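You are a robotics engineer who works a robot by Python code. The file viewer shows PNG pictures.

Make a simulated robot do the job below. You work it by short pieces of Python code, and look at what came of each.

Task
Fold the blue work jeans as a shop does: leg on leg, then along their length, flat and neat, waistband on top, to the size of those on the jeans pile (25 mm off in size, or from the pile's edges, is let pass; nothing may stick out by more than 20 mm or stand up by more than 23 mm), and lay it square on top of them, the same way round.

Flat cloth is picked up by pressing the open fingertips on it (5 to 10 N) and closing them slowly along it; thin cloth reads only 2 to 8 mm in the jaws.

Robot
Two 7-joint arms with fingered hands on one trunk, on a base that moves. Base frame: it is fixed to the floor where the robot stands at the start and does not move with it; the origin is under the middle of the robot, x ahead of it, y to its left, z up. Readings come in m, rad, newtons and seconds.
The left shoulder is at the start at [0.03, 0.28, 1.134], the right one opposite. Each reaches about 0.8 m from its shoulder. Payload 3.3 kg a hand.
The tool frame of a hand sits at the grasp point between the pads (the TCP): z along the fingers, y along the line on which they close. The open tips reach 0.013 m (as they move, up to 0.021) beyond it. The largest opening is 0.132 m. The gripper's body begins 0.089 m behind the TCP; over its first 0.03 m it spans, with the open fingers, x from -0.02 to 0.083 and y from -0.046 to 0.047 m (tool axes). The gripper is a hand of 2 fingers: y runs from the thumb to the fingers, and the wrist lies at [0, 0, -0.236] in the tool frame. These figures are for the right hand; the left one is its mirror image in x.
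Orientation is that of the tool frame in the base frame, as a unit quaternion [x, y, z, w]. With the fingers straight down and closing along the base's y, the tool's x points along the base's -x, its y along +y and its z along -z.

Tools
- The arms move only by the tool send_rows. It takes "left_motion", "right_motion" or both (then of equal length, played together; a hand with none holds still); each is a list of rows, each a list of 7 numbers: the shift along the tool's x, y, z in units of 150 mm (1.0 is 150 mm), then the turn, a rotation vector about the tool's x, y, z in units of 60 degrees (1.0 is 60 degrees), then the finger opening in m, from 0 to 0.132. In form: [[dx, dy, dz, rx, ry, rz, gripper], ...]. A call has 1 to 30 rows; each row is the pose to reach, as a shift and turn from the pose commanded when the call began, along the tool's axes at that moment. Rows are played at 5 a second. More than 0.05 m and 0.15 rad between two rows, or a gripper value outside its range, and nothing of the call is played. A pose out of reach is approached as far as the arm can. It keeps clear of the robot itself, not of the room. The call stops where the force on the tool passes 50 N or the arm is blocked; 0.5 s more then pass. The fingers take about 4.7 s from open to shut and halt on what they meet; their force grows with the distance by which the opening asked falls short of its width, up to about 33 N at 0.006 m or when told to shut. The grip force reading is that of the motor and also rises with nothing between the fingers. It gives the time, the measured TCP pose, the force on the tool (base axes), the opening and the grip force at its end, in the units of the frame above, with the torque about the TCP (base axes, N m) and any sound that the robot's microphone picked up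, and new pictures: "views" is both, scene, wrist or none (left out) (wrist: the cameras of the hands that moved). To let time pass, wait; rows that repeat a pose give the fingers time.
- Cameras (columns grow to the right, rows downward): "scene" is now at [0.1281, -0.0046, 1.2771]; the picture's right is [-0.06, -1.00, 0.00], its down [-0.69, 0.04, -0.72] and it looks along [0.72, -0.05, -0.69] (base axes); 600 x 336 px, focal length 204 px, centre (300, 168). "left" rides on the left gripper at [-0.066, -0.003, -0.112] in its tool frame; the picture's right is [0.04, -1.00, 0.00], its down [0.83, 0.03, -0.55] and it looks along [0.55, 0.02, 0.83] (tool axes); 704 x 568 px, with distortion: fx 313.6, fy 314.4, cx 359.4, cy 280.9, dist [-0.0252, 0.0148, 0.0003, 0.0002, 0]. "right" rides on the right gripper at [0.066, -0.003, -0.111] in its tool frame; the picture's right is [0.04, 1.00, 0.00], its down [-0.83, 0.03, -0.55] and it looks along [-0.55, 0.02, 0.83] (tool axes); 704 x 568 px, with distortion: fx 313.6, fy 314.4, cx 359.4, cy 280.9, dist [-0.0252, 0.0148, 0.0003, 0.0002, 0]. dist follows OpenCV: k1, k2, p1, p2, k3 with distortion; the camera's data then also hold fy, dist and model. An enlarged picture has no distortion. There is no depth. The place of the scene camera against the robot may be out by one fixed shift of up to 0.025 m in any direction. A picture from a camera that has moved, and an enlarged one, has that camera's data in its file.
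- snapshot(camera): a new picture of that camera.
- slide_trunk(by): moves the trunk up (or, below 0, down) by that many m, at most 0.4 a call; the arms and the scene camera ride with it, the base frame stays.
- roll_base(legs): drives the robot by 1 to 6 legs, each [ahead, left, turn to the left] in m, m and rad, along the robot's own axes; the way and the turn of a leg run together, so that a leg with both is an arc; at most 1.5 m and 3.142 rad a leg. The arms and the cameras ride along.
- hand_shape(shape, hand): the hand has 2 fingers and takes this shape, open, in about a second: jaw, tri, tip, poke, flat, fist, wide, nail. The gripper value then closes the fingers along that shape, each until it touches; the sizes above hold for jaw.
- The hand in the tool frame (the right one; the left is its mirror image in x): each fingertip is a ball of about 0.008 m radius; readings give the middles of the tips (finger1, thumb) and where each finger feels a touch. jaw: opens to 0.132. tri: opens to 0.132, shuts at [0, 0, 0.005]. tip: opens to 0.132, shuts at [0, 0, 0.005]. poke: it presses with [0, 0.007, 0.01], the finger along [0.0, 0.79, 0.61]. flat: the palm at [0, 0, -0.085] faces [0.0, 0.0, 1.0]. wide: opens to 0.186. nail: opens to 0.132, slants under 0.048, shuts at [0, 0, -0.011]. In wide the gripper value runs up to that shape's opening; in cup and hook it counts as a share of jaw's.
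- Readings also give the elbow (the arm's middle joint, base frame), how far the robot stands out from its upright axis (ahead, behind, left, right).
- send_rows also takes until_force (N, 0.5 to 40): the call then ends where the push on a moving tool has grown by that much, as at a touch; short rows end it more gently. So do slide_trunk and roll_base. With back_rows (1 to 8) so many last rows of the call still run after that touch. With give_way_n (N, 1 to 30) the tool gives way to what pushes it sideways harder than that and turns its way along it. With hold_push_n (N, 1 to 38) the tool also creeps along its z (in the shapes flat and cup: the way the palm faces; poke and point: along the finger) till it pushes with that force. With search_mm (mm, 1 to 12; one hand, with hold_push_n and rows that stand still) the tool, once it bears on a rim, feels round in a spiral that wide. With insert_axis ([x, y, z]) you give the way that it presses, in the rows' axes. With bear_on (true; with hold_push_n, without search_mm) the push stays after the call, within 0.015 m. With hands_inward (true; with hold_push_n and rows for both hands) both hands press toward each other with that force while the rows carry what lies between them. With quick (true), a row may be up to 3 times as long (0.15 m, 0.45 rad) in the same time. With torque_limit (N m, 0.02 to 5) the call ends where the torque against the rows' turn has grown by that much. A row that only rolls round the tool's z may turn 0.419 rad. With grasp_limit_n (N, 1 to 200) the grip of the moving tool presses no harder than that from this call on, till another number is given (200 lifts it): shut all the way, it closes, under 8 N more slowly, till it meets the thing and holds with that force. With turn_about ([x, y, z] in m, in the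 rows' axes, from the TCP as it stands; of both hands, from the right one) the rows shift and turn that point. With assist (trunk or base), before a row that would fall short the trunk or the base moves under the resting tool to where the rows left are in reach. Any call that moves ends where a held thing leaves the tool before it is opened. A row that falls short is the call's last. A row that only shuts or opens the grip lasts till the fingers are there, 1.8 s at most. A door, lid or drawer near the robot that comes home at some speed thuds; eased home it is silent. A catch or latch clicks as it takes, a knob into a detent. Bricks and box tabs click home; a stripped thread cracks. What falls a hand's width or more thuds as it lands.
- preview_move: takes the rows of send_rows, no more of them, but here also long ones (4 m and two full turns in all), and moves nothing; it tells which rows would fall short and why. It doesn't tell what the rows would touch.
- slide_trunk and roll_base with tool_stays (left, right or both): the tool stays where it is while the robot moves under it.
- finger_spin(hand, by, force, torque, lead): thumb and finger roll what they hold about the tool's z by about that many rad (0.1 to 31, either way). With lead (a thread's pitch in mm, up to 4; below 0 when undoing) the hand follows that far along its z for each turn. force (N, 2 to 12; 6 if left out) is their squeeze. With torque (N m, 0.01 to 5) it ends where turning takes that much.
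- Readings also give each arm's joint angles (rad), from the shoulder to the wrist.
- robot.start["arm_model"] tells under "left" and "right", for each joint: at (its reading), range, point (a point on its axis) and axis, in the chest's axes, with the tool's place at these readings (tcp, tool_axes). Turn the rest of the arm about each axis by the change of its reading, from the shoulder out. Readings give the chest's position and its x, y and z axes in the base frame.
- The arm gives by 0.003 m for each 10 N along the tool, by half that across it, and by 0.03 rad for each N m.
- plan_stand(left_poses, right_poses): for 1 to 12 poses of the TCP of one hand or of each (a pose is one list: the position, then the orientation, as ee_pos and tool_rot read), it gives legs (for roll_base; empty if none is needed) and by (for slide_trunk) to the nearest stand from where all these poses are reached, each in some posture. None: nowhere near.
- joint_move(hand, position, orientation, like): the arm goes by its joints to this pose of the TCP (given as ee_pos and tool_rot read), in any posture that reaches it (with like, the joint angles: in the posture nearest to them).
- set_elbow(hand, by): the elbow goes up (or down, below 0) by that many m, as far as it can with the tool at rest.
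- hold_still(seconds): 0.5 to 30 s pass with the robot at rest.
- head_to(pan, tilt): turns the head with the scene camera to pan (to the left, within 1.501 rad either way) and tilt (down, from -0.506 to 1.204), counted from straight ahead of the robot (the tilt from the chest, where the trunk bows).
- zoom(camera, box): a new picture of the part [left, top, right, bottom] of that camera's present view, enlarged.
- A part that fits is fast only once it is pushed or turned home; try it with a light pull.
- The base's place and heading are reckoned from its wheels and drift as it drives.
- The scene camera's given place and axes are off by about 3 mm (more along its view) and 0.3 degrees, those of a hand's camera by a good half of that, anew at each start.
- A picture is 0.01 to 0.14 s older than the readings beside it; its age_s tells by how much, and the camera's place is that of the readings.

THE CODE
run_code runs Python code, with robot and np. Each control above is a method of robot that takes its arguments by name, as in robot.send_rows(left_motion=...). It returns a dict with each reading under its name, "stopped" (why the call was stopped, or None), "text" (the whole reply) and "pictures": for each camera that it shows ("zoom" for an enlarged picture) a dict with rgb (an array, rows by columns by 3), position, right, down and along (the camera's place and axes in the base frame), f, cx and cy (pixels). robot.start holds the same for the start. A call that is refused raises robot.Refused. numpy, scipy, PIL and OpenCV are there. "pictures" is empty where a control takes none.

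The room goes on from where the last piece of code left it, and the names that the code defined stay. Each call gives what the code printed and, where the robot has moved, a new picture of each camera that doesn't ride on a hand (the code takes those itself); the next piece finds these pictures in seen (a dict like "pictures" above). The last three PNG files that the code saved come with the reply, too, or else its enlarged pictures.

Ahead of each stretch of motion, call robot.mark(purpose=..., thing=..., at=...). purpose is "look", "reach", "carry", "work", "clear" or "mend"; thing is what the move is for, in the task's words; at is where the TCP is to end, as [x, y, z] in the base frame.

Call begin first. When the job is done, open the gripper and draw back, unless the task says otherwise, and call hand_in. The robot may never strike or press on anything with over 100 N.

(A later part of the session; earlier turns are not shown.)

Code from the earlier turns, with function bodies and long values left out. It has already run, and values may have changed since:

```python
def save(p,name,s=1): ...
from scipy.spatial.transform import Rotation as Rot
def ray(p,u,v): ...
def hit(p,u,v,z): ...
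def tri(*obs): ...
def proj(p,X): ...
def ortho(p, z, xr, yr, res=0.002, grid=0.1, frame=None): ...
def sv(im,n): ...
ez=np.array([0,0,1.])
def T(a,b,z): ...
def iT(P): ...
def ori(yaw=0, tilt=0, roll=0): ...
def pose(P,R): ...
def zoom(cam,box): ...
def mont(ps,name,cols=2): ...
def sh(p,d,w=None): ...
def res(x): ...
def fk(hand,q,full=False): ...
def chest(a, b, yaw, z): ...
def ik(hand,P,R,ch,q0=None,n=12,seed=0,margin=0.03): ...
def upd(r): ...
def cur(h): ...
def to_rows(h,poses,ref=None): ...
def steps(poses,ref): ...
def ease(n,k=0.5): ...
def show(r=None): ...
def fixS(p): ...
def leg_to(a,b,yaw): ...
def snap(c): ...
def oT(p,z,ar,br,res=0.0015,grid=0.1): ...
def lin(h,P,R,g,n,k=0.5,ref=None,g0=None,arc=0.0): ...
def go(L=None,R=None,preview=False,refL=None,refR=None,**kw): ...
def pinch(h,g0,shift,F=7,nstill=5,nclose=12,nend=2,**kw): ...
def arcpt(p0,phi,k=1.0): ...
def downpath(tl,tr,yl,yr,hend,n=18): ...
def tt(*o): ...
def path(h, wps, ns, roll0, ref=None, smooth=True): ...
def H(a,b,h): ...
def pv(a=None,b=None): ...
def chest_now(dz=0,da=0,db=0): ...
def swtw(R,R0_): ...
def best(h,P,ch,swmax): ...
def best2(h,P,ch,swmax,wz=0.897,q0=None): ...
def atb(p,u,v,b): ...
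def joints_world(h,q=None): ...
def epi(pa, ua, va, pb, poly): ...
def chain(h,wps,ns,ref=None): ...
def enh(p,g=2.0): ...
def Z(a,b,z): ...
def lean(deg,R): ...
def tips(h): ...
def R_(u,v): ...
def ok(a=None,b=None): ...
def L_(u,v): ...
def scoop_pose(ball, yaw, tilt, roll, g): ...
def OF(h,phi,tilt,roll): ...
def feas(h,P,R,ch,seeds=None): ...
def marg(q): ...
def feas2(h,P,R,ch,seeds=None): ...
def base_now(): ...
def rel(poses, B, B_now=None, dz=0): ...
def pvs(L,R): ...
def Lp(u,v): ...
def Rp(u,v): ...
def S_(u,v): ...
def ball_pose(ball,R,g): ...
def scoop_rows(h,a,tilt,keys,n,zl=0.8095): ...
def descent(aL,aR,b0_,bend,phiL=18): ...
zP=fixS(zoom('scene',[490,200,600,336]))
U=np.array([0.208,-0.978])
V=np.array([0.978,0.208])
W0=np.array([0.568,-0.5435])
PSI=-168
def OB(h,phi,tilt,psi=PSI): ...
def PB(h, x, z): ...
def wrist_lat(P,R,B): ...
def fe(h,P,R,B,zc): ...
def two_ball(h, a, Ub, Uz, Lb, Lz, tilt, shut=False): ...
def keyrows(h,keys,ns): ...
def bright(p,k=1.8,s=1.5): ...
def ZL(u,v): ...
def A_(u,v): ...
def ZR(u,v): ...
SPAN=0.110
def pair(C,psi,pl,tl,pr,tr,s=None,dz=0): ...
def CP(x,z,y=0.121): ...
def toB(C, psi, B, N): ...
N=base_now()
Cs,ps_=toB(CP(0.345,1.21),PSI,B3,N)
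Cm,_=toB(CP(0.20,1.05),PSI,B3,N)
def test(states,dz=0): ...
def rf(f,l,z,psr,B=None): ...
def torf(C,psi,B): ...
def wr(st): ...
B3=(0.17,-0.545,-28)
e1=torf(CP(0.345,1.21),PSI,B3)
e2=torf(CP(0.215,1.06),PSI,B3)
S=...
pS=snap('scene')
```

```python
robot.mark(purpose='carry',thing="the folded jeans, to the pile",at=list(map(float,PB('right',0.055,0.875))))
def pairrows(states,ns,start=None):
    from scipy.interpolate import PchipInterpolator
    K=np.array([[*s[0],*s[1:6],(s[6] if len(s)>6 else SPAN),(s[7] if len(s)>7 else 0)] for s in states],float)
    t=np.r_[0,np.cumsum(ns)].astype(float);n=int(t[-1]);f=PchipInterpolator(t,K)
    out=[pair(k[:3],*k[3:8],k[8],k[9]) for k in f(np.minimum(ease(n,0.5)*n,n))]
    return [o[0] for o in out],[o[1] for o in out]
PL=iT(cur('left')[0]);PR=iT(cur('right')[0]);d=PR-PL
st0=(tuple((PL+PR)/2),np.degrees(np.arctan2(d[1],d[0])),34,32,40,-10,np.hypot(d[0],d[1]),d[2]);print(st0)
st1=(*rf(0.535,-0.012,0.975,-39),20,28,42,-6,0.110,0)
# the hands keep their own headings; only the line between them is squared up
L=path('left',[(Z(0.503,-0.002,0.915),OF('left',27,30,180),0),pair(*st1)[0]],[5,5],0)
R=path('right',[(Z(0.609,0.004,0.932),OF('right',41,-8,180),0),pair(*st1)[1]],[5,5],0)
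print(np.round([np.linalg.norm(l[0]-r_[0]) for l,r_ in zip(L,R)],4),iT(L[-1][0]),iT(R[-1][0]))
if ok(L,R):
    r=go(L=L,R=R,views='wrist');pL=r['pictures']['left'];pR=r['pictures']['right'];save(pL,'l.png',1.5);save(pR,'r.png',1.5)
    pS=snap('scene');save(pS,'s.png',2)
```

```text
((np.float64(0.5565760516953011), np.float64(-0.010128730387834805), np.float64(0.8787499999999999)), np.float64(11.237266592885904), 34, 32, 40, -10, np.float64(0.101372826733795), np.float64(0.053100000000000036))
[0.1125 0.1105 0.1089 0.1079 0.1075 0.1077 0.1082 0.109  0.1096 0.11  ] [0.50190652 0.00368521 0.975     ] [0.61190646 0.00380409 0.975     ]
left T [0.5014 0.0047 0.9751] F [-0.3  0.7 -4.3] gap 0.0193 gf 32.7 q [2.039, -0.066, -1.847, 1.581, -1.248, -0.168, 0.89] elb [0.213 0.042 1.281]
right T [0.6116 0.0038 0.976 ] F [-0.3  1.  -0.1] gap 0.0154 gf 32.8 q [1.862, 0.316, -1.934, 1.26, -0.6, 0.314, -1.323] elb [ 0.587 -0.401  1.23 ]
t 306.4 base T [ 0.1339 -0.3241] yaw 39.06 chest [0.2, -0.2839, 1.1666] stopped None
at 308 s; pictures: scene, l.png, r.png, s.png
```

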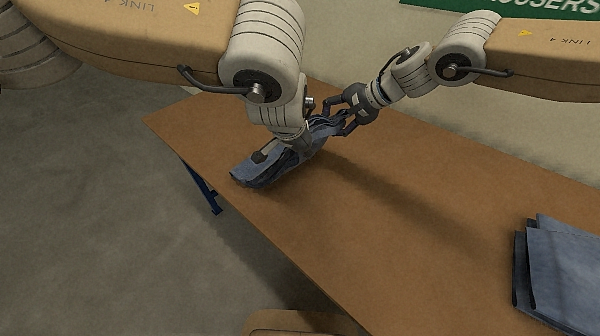

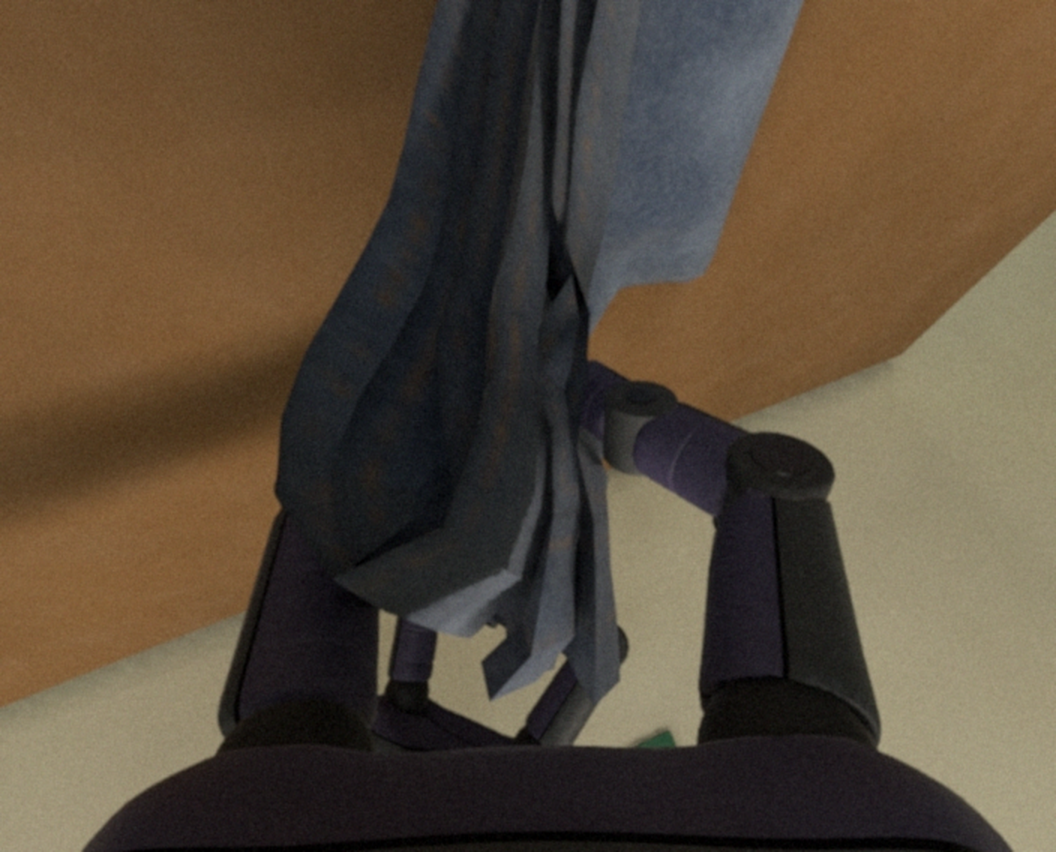

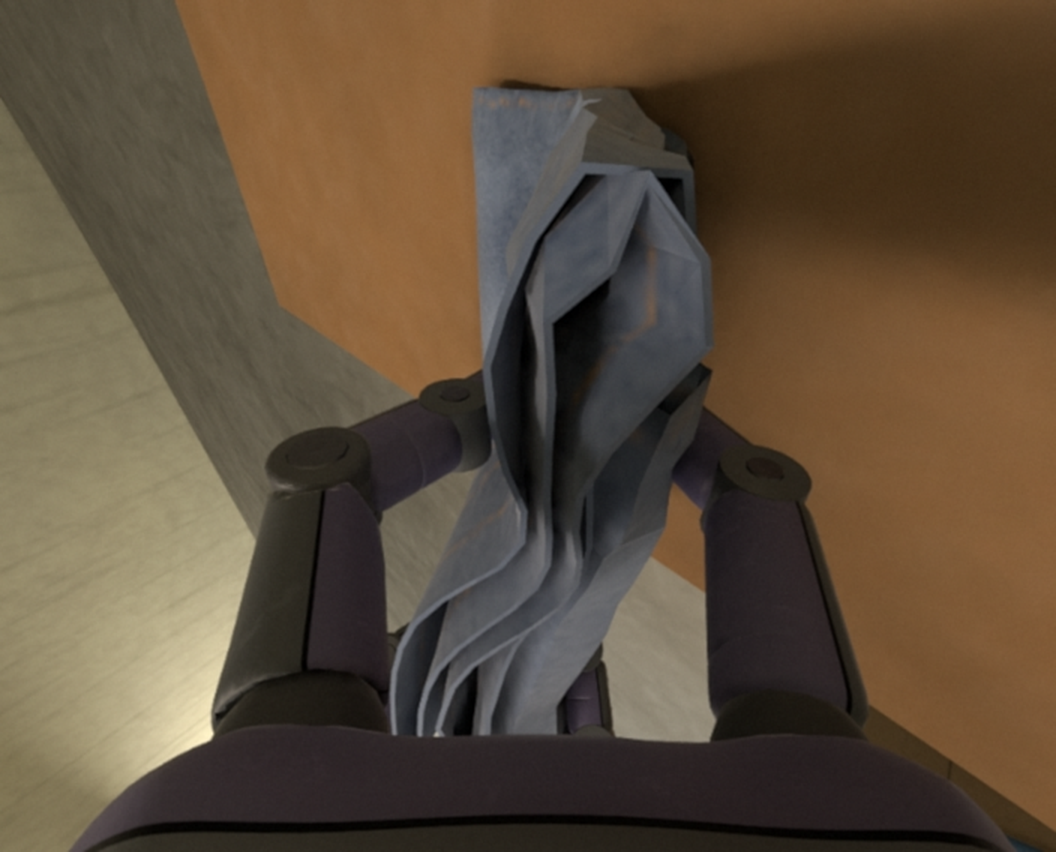

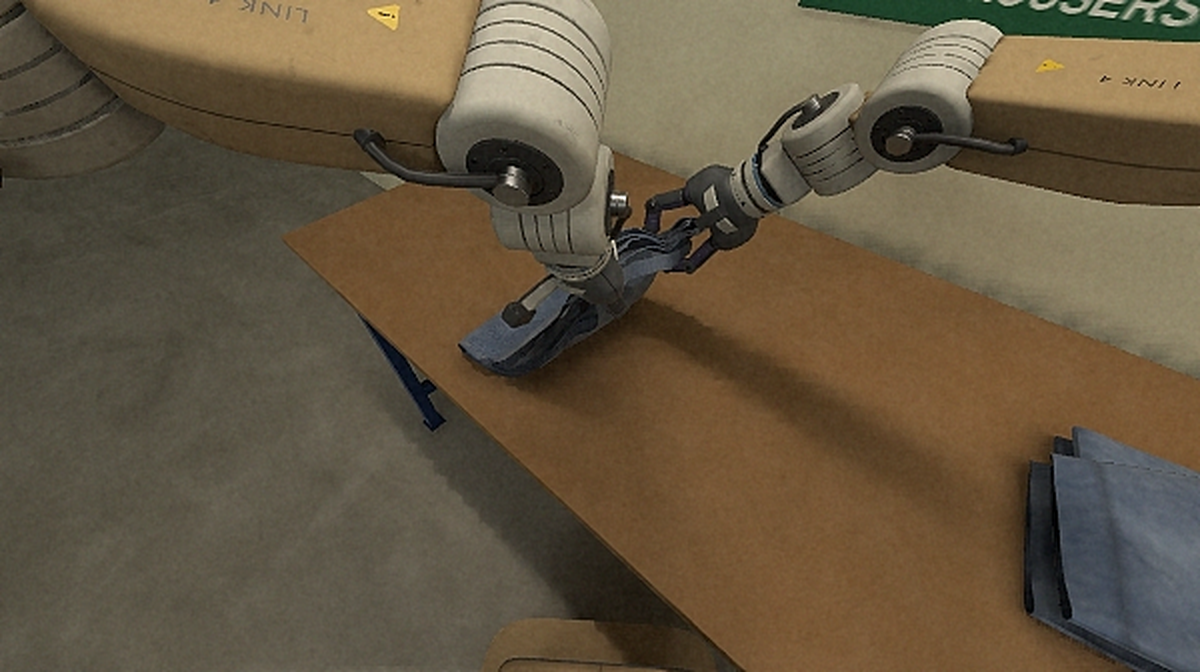

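```python
r=upd(robot.slide_trunk(by=0.15));show()
pS=snap('scene');save(pS,'s.png',2)
pL=snap('left');save(pL,'l.png',1.5);pR=snap('right');save(pR,'r.png',1.5)
```

```text
left T [0.5016 0.0044 1.1242] F [-0.1  0.4 -4.9] gap 0.0175 gf 32.7 q [1.824, -0.04, -1.595, 1.491, -1.471, -0.339, 0.761] elb [0.217 0.053 1.388]
right T [0.6126 0.0049 1.1249] F [-0.7  1.  -0.3] gap 0.0154 gf 32.9 q [1.742, 0.309, -1.744, 1.173, -0.766, 0.272, -1.47] elb [ 0.584 -0.4    1.359]
t 313.9 base T [ 0.1339 -0.3241] yaw 39.06 chest [0.197, -0.2876, 1.3161] stopped None
at 316 s; pictures: scene, s.png, l.png, r.png
```

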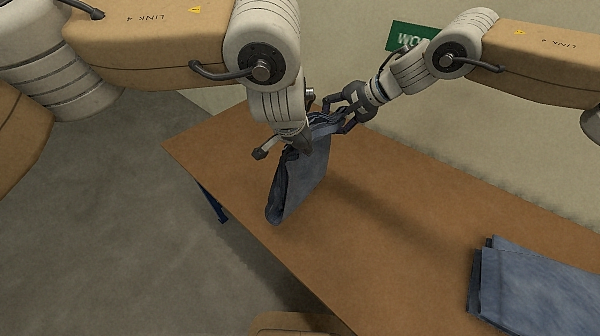

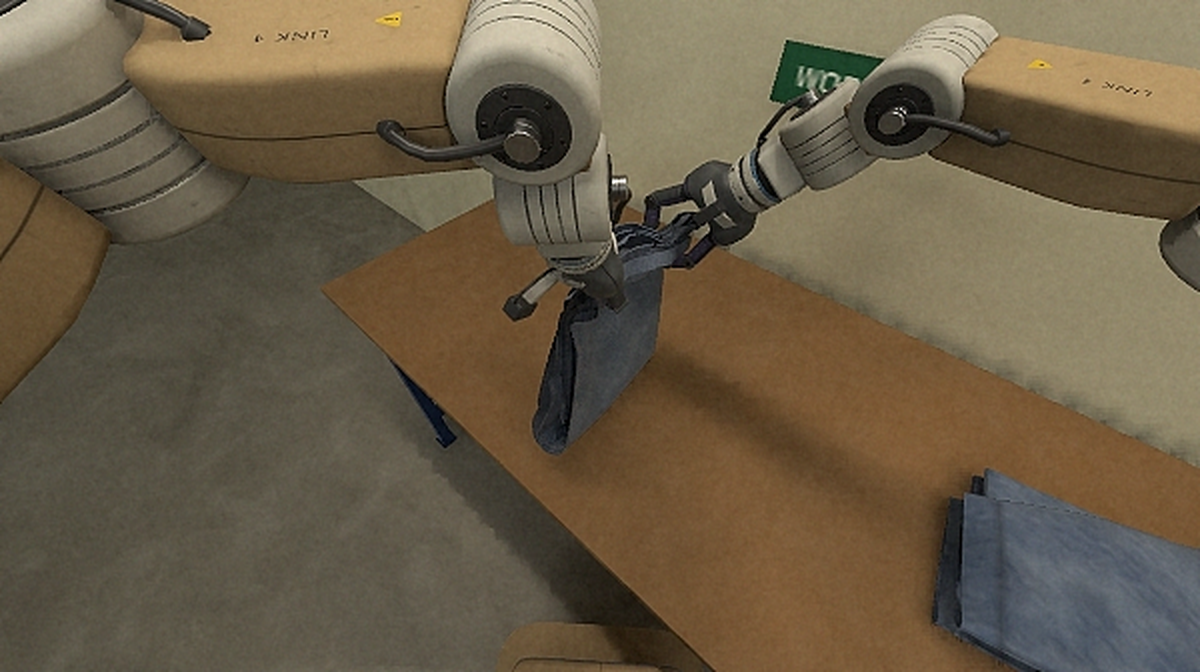

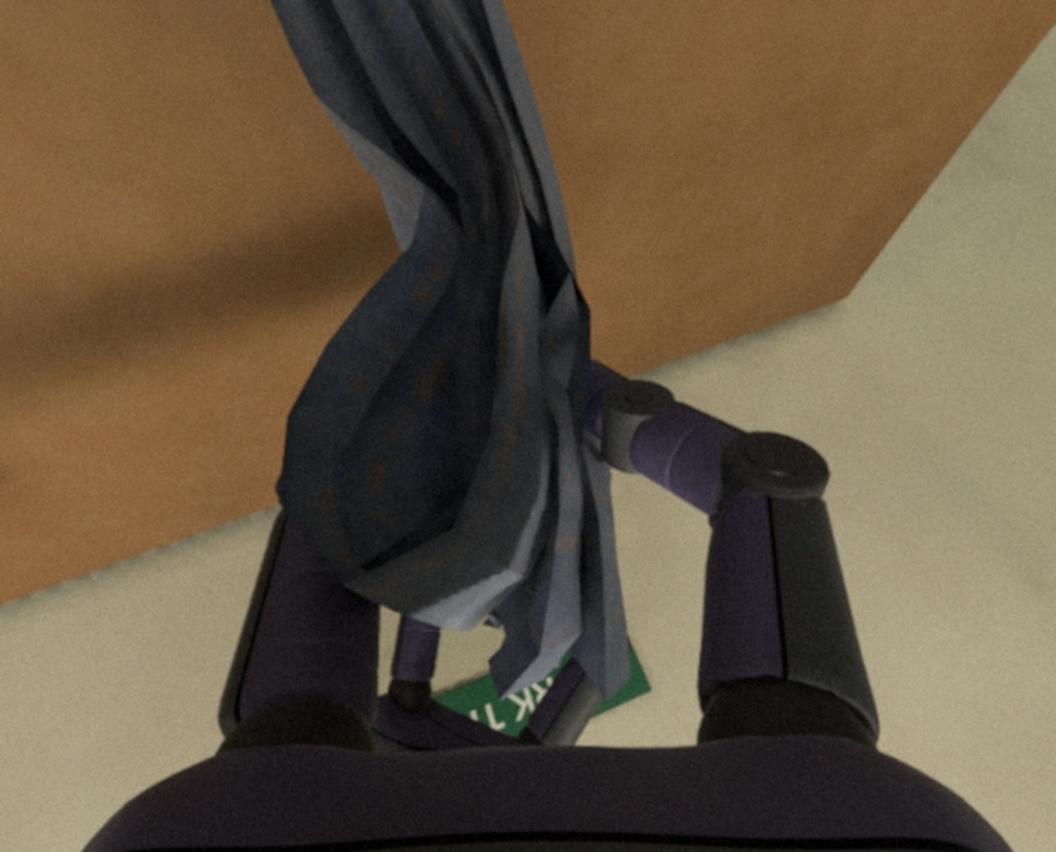

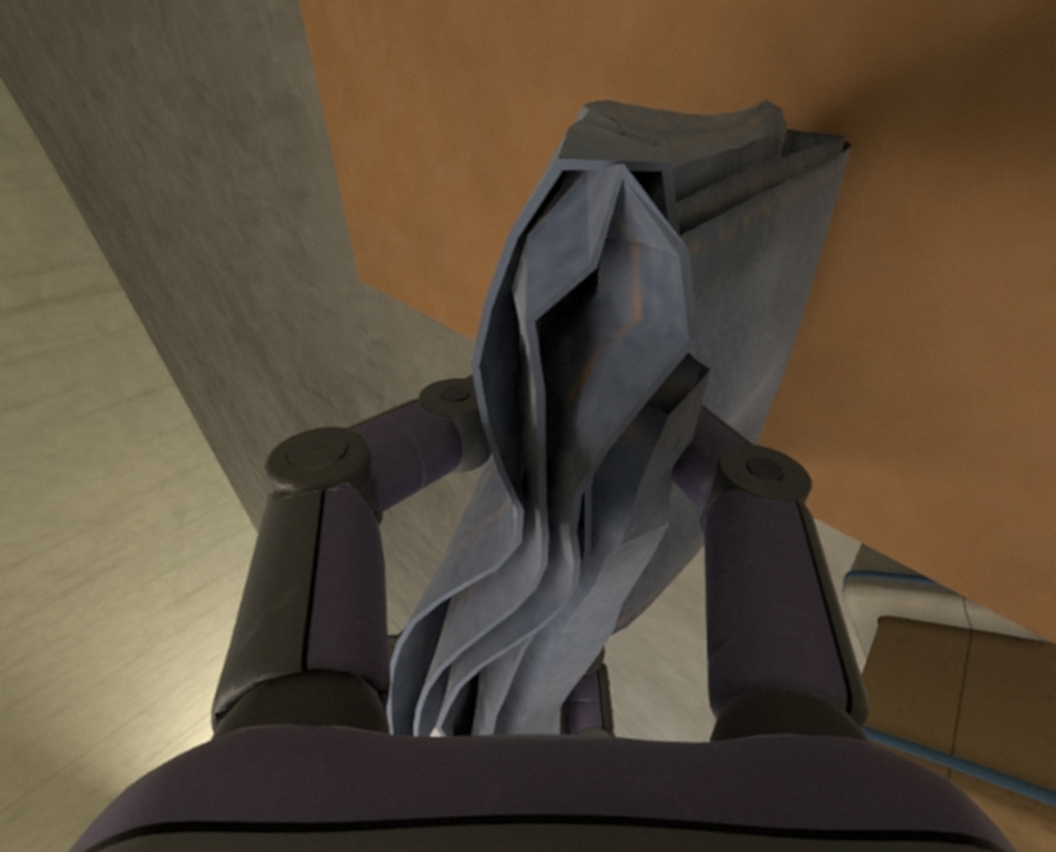

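```python
zA=fixS(zoom('scene',[230,100,390,240]));sv(bright(zA,1.5,2),'w.png')
zP2=fixS(zoom('scene',[440,220,600,336]));sv(bright(zP2,1.3,2),'p.png')
zR=zoom('right',[360,40,600,260]);sv(bright(zR,1.5,1.5),'zr.png')
```

```text
at 316 s; pictures: w.png, p.png, zr.png
```

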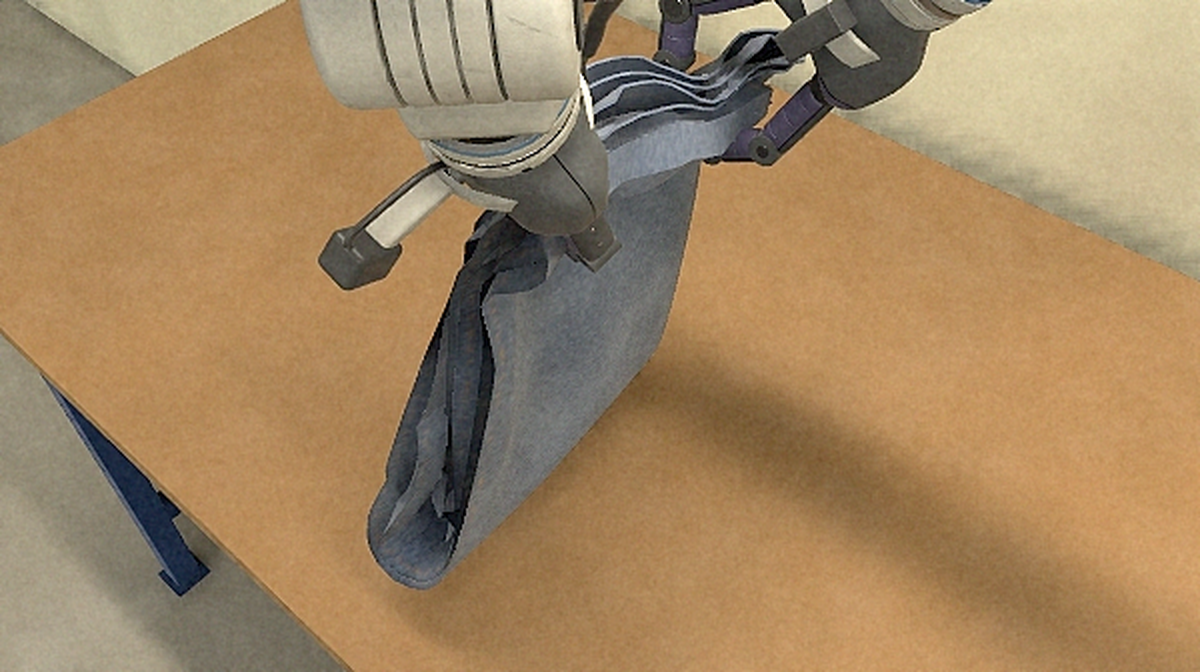

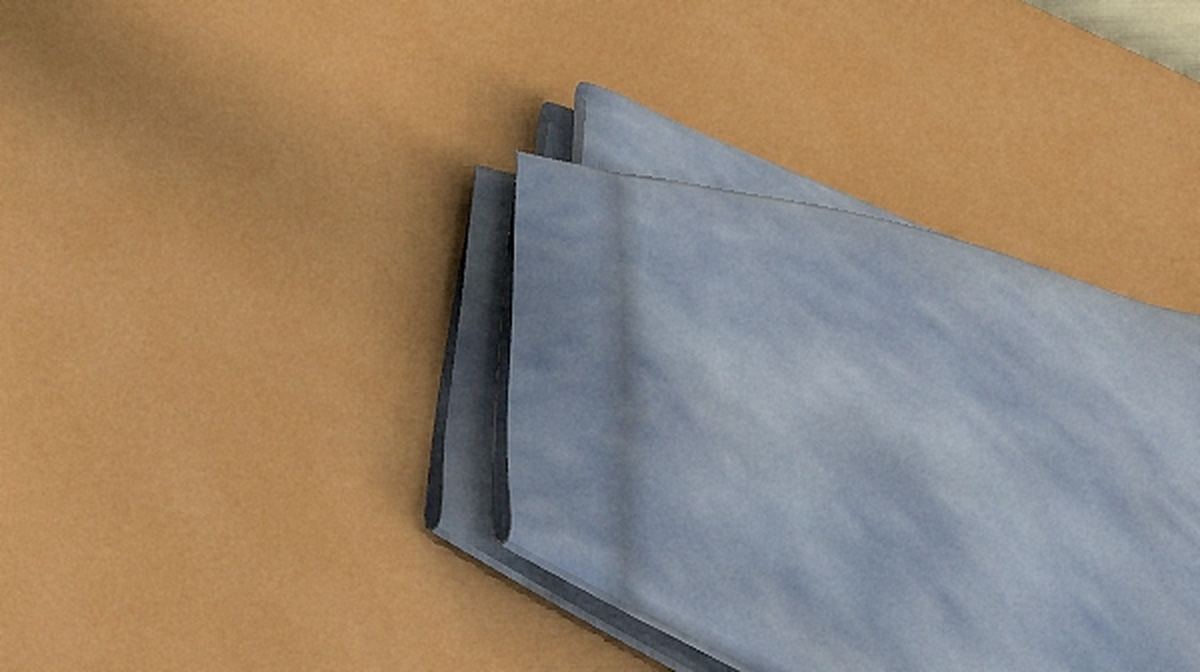

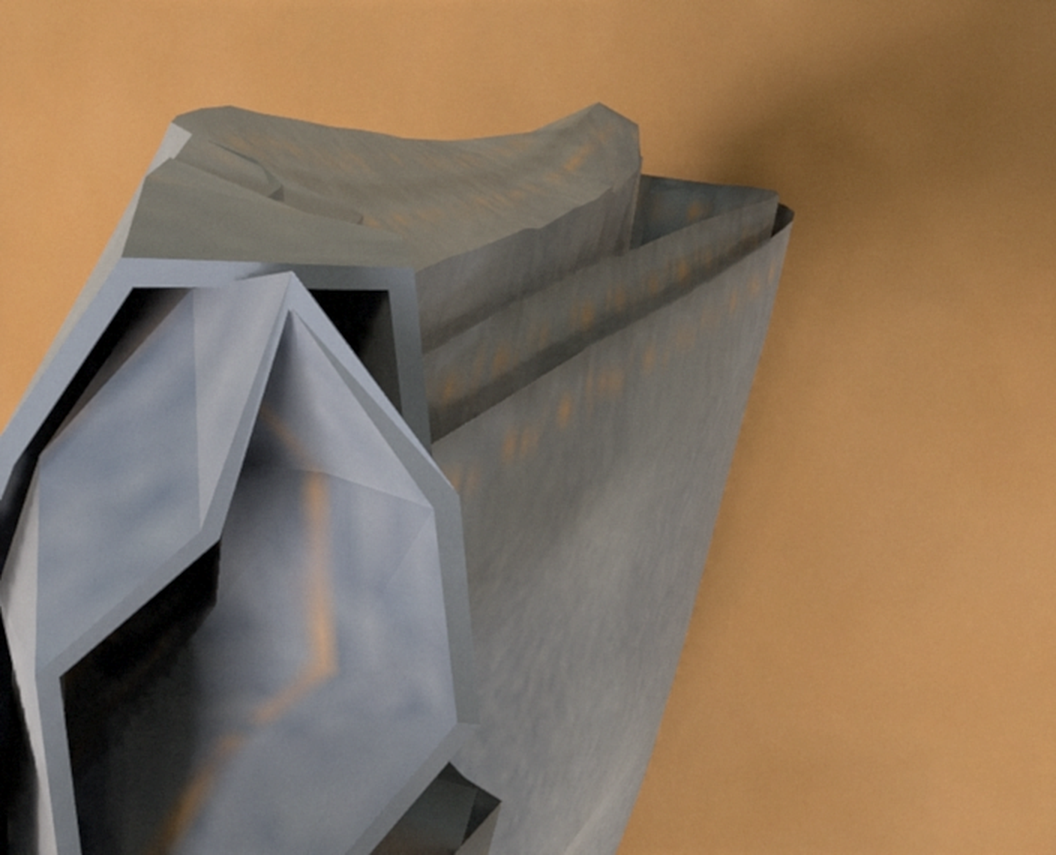

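```python
def ZR(u,v):return (zR,u/1.5,v/1.5)
print('fold1 far');tt(A_(655,352),ZR(793,214))
for z in (0.81,0.83,0.85):print(z,iT(hit(*A_(420,588),z)).round(3),iT(hit(*Rp(615,632),z)).round(3),iT(hit(*ZR(793,214),z)).round(3))
def P1(u,v):return (zP,u/2,v/2)
def P2(u,v):return (zP2,u/2,v/2)
print('pile');
for n,a,b in [('wb far',(837,133),(517,152)),('wb near',(875,543),(502,543)),('f2 far',(893,66),(584,83)),('low wb far',(782,151),(476,166)),('low wb near',(782,531),(431,530)),('low f2',(847,90),(548,102))]:
    print(n,end=' ');tt(P1(*a),P2(*b))
```

```text
fold1 far
[0.6459 0.0304 0.8562] [0.0059 0.0059]
0.81 [0.395 0.047 0.81 ] [-0.088  0.076  0.81 ] [0.642 0.036 0.81 ]
0.83 [0.39  0.038 0.83 ] [-0.048  0.069  0.83 ] [0.644 0.031 0.83 ]
0.85 [0.384 0.03  0.85 ] [-0.009  0.062  0.85 ] [0.647 0.026 0.85 ]
pile
wb far [ 0.751  -0.4878  0.8432] [0.0005 0.0005]
wb near [ 0.5665 -0.5267  0.8319] [0.0004 0.0004]
f2 far [ 0.8237 -0.5088  0.8359] [0.0003 0.0003]
low wb far [ 0.7539 -0.4852  0.8134] [0.0002 0.0002]
low wb near [ 0.5646 -0.5139  0.8062] [0.0006 0.0006]
low f2 [ 0.8246 -0.5084  0.808 ] [0.0004 0.0004]
at 316 s; pictures: none, as the robot has not moved
```

```python
SPAN=0.113
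st1=(*rf(0.535,-0.012,1.125,-39),20,28,42,-6,0.111,0)
e1=torf(CP(0.345,1.205),PSI,B3)
S=[st1,(*rf(0.55,-0.008,1.17,-44),17,26,43,-5),(*rf(0.58,-0.01,1.195,-65),25,18,39,-10),(*rf(0.61,-0.01,1.205,-90),35,6,33,-20),(*rf(0.65,-0.008,1.205,-115),45,-8,25,-28),(*rf(*e1),52,-20,18,-35)]
L,R=pairrows(S,[5,6,6,6,7])
print(steps(L,cur('left')),steps(R,cur('right')))
if ok(L,R):
    r=go(L=L,R=R,views='wrist');pL=r['pictures']['left'];pR=r['pictures']['right'];save(pL,'l.png',1.5);save(pR,'r.png',1.5)
    pS=snap('scene');save(pS,'s.png',2)
```

```text
(np.float64(0.014853256823994111), 0.09104202874100555) (np.float64(0.007687600817507683), 0.0866957749685929)
left T [0.6595 0.1536 1.2064] F [-0.7 -2.3 -3.7] gap 0.017 gf 32.9 q [1.932, -0.052, -2.244, 0.801, -0.45, 0.15, -1.031] elb [0.212 0.053 1.401]
right T [0.6381 0.0424 1.2067] F [ 1.6  3.1 -0.6] gap 0.0152 gf 33.0 q [1.861, -0.094, -1.478, 0.749, -1.239, -0.227, 0.017] elb [ 0.504 -0.313  1.399]
t 322.6 base T [ 0.1339 -0.3241] yaw 39.06 chest [0.1968, -0.2865, 1.3155] stopped None
at 324 s; pictures: scene, l.png, r.png, s.png
```

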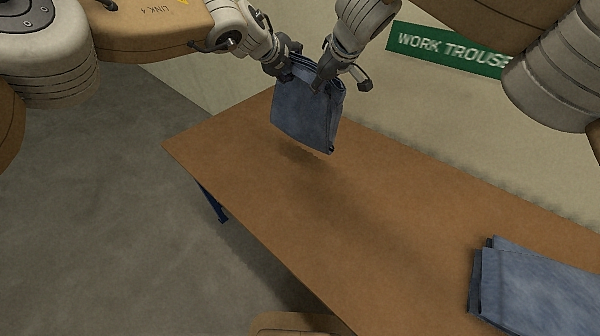

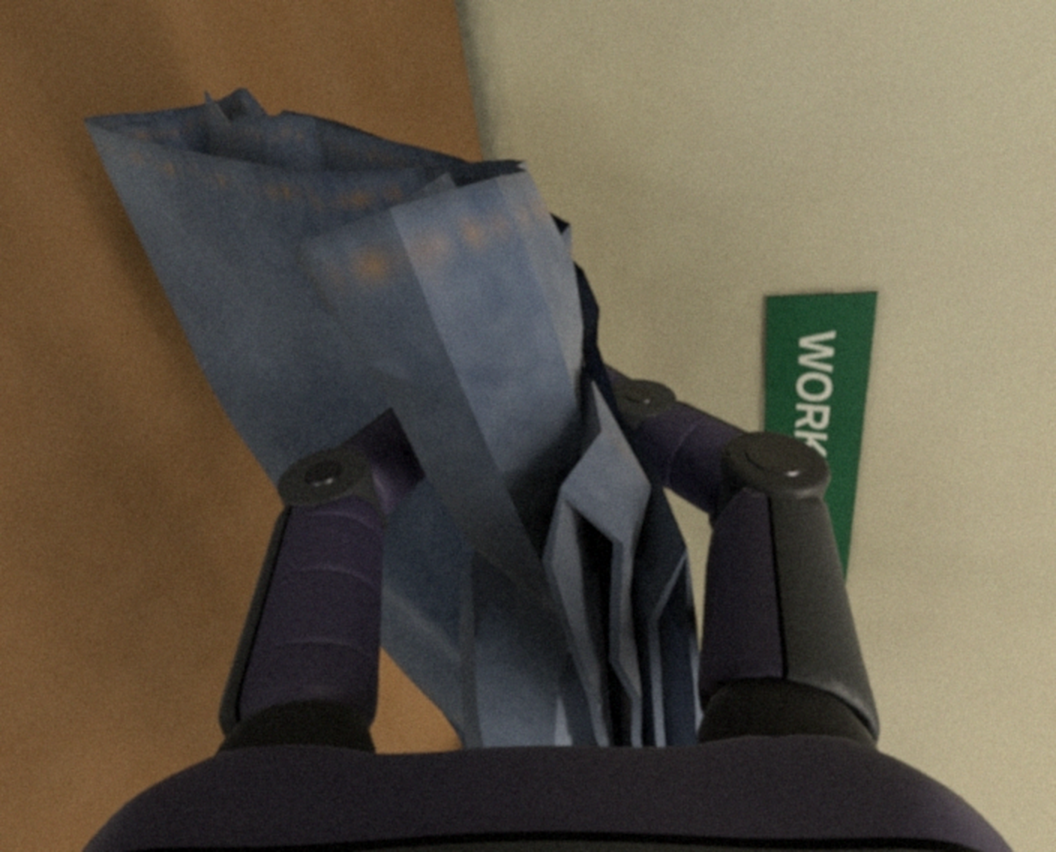

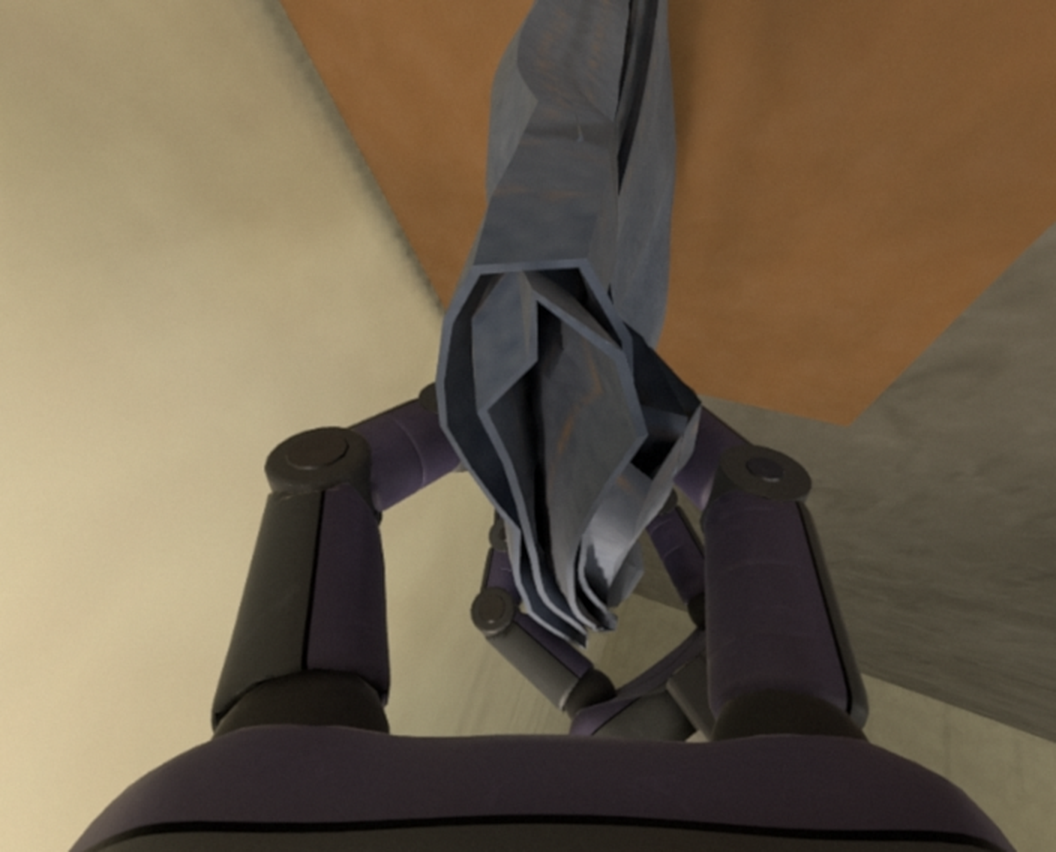

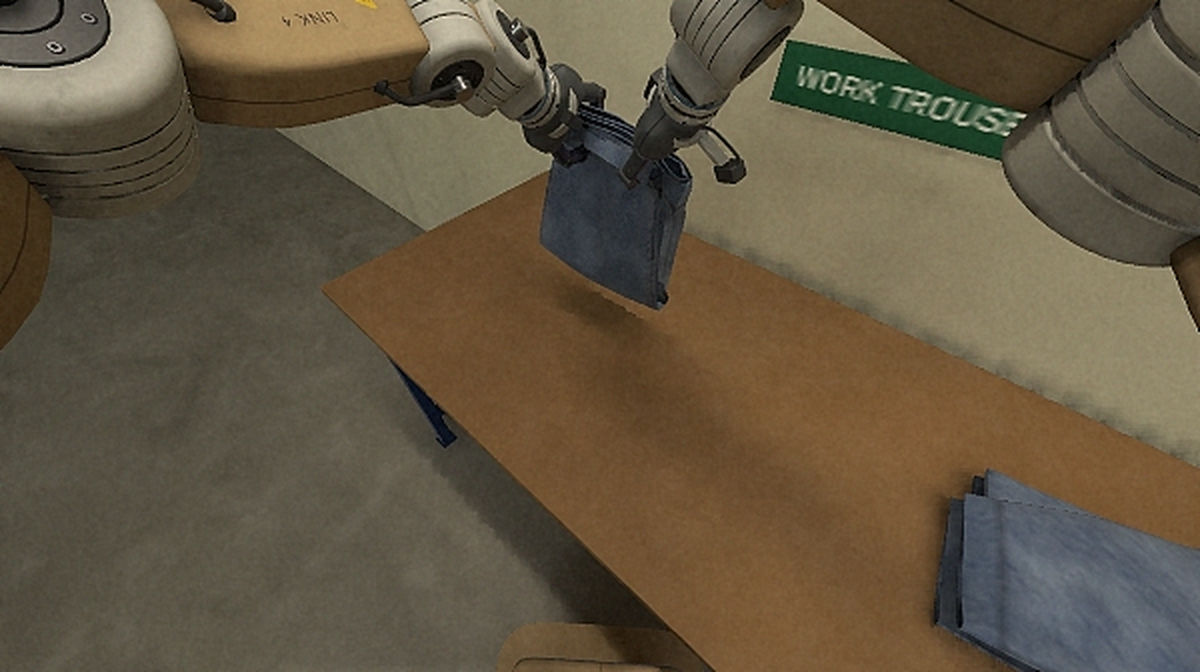

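```python
B3=(0.167,-0.535,-28)
leg=leg_to(*B3);print(leg)
r=upd(robot.roll_base(legs=[leg]));show();print(r['stopped'],r['text'][-120:])
pS=fixS(r['pictures']['scene']);save(pS,'s.png',2)
pL=snap('left');save(pL,'l.png',1.5);pR=snap('right');save(pR,'r.png',1.5)
```

```text
[0.013328489397878776, -0.2258017152845545, -1.1704513020910303]
left T [ 0.8116 -0.8252  1.2061] F [-1.2 -0.1 -4. ] gap 0.017 gf 32.5 q [1.932, -0.052, -2.246, 0.801, -0.452, 0.148, -1.031] elb [ 0.542 -0.455  1.401]
right T [ 0.7004 -0.8489  1.2061] F [ 2.   1.  -1.3] gap 0.015 gf 33.0 q [1.859, -0.094, -1.478, 0.75, -1.239, -0.225, 0.016] elb [ 0.321 -0.866  1.399]
t 328.9 base T [ 0.1617 -0.5276] yaw -28.15 chest [0.2701, -0.49, 1.3155] stopped None
None t axes: [[0.956, -0.2932, -0.0109], [0.2932, 0.9561, -0.0008], [0.0107, -0.0024, 0.9999]]
head pan, tilt: [0.058, 0.848]
at 331 s; pictures: scene, s.png, l.png, r.png
```

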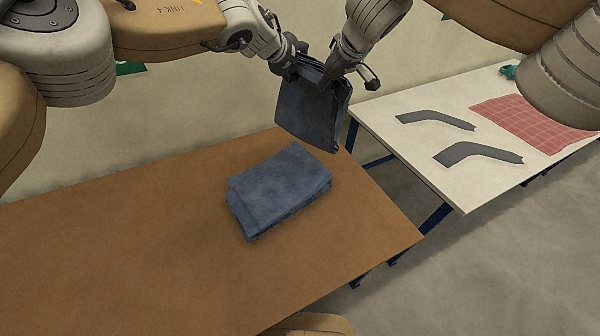

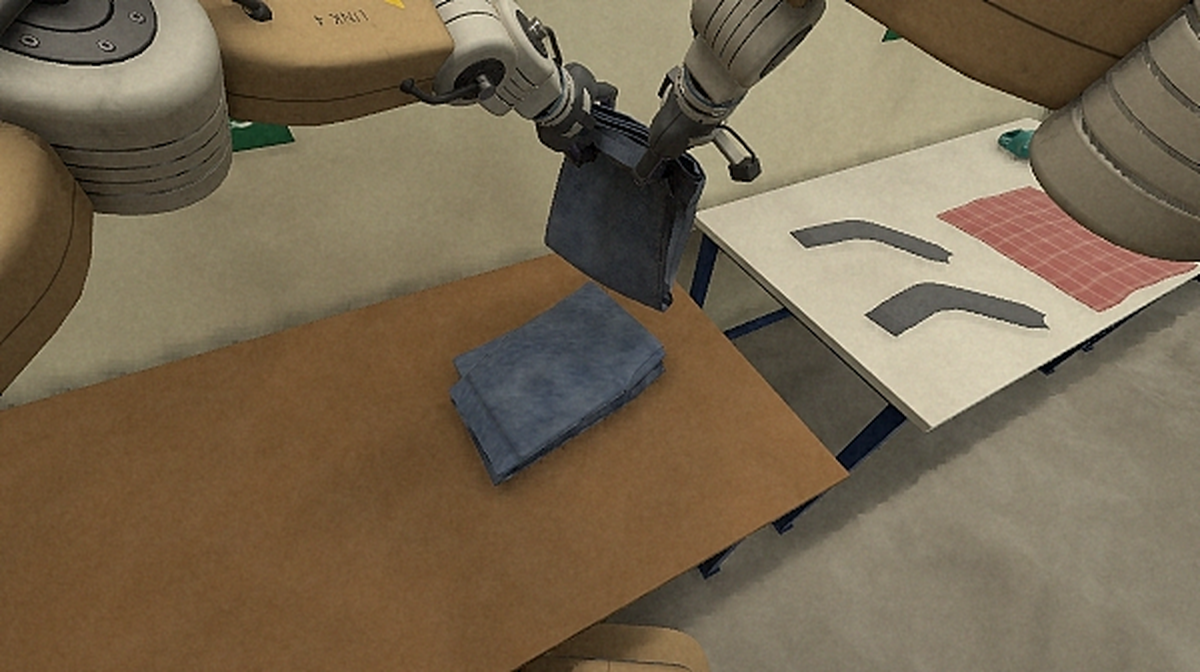

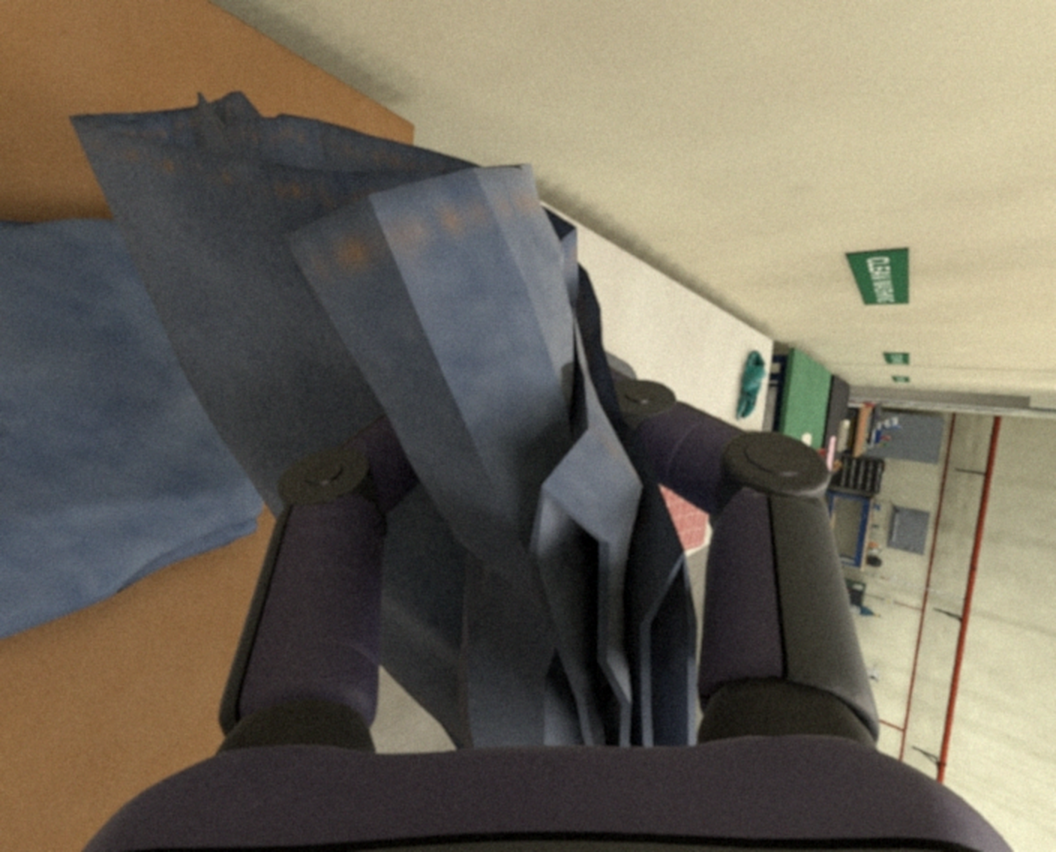

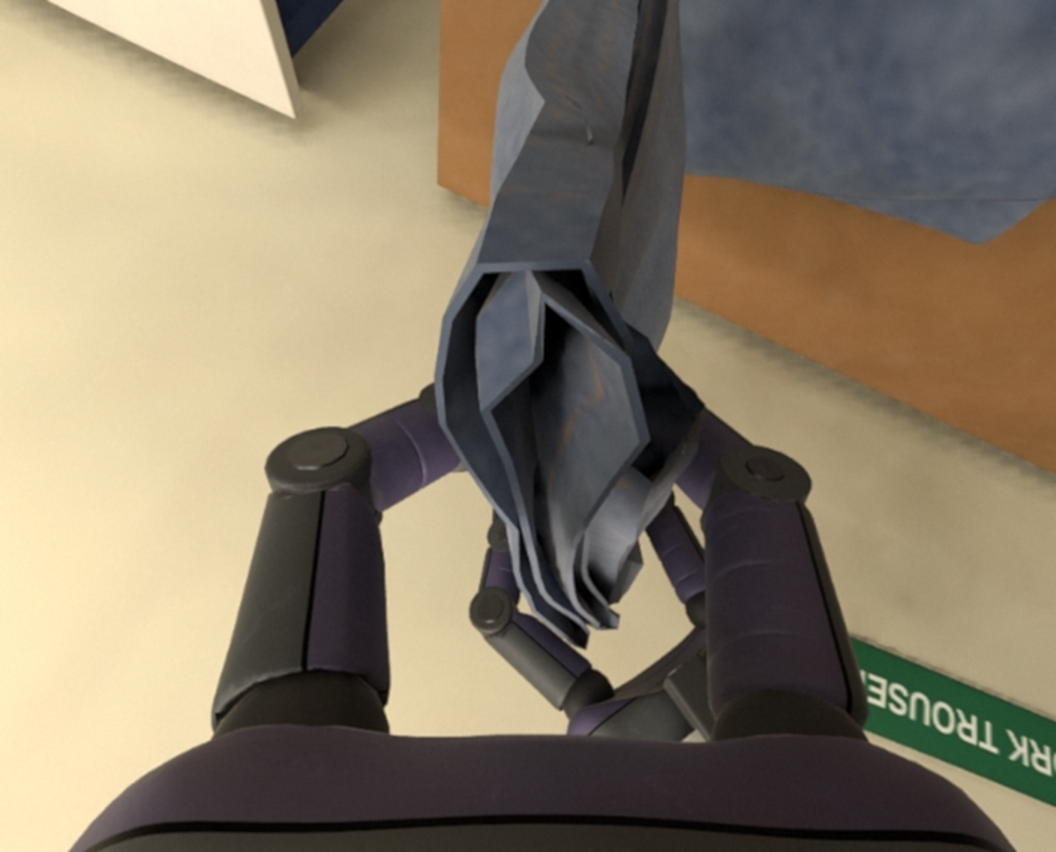

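```python
zA=fixS(zoom('scene',[210,115,370,250]));sv(bright(zA,1.5,2),'w.png')
sv(oT(zA,0.845,(0.5,1.0),(-1.0,-0.45),0.0006,0.05),'o.png')
a=oT(pL,0.845,(0.5,1.0),(-1.0,-0.45),0.001,0.05);b=oT(pR,0.845,(0.5,1.0),(-1.0,-0.45),0.001,0.05)
mont([a,b],'o2.png')
```

```text
at 333 s; pictures: w.png, o.png, o2.png
```

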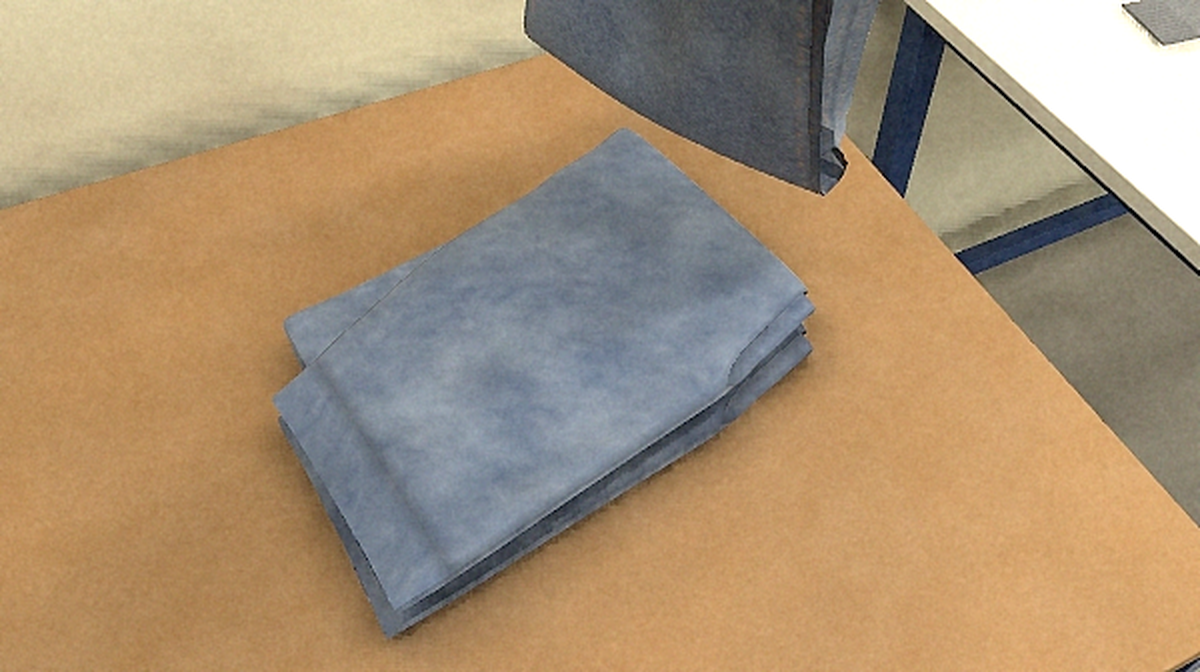

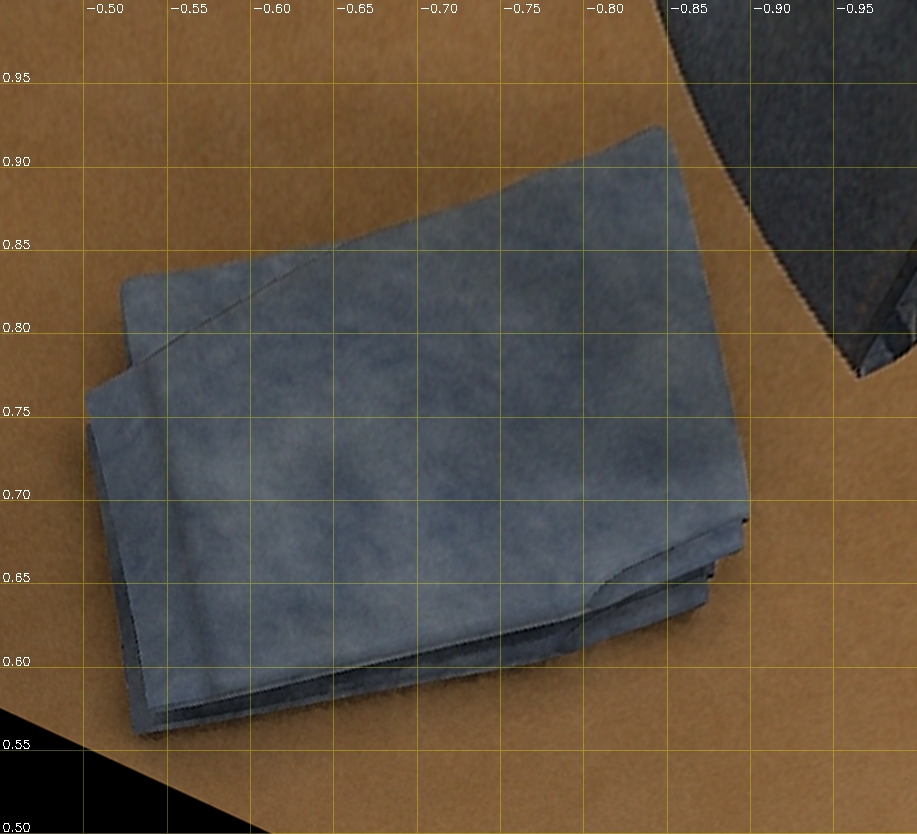

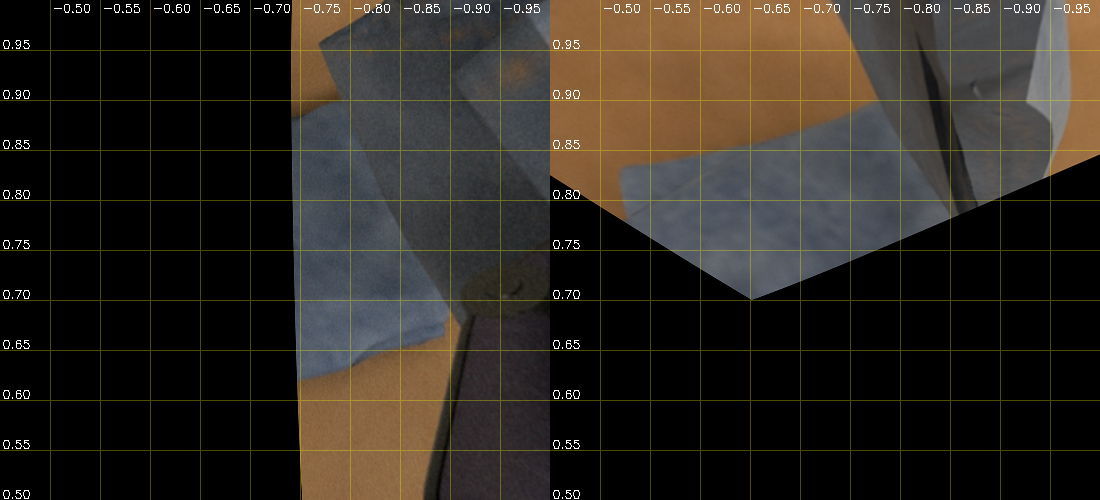

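```python
ang=np.radians(11.6);V=np.array([np.cos(ang),np.sin(ang)]);U=np.array([np.sin(ang),-np.cos(ang)]);W0=np.array([0.579,-0.539]);PSI=-168.4
def xy(p):
    d=np.asarray(p)[:2]-W0;return np.array([d@U,d@V,p[2]]).round(4)
def A_(u,v):return (zA,u/2,v/2)
X=tt(A_(524,33),Lp(73,117));print('far corner',xy(X))
X=tt(A_(805,293),Lp(255,515));print('pile near right top',xy(X))
X=tt(A_(815,310),Lp(256,531));print('pile near right low',xy(X))
X=tt(A_(285,323),Rp(985,243));print('pile f2 far',xy(X))
for z in (0.88,0.90,0.92):print(z,'near corner',xy(iT(hit(*A_(823,193),z))),xy(iT(hit(*A_(845,172),z))),'left cam edge',xy(iT(hit(*Lp(270,505),z))),xy(iT(hit(*Lp(170,330),z))),xy(iT(hit(*Lp(73,117),z))))
print('hands',xy(iT(cur('left')[0])),xy(iT(cur('right')[0])))
zB=fixS(zoom('scene',[255,40,375,165]));sv(bright(zB,2.0,2),'w.png')
```

```text
[ 0.9115 -0.7578  0.9835] [0.0024 0.0024]
far corner [0.2812 0.2817 0.9835]
[ 0.6821 -0.8903  0.8536] [0.0013 0.0013]
pile near right top [0.3649 0.0304 0.8536]
[ 0.6669 -0.8918  0.8502] [0. 0.]
pile near right low [0.3633 0.0152 0.8502]
[ 0.8264 -0.5234  0.8485] [0.0008 0.0008]
pile f2 far [0.0344 0.2455 0.8485]
0.88 near corner [0.4307 0.0845 0.88  ] [0.4616 0.0918 0.88  ] left cam edge [0.3676 0.0453 0.88  ] [0.3223 0.1898 0.88  ] [0.2963 0.314  0.88  ]
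0.9 near corner [0.4149 0.0711 0.9   ] [0.4448 0.0781 0.9   ] left cam edge [0.3608 0.0525 0.9   ] [0.3177 0.1899 0.9   ] [0.293 0.308 0.9  ]
0.92 near corner [0.3991 0.0578 0.92  ] [0.4279 0.0645 0.92  ] left cam edge [0.3539 0.0597 0.92  ] [0.3131 0.1899 0.92  ] [0.2897 0.3019 0.92  ]
hands [0.3271 0.1703 1.2061] [0.3279 0.0566 1.2061]
at 333 s; pictures: w.png
```

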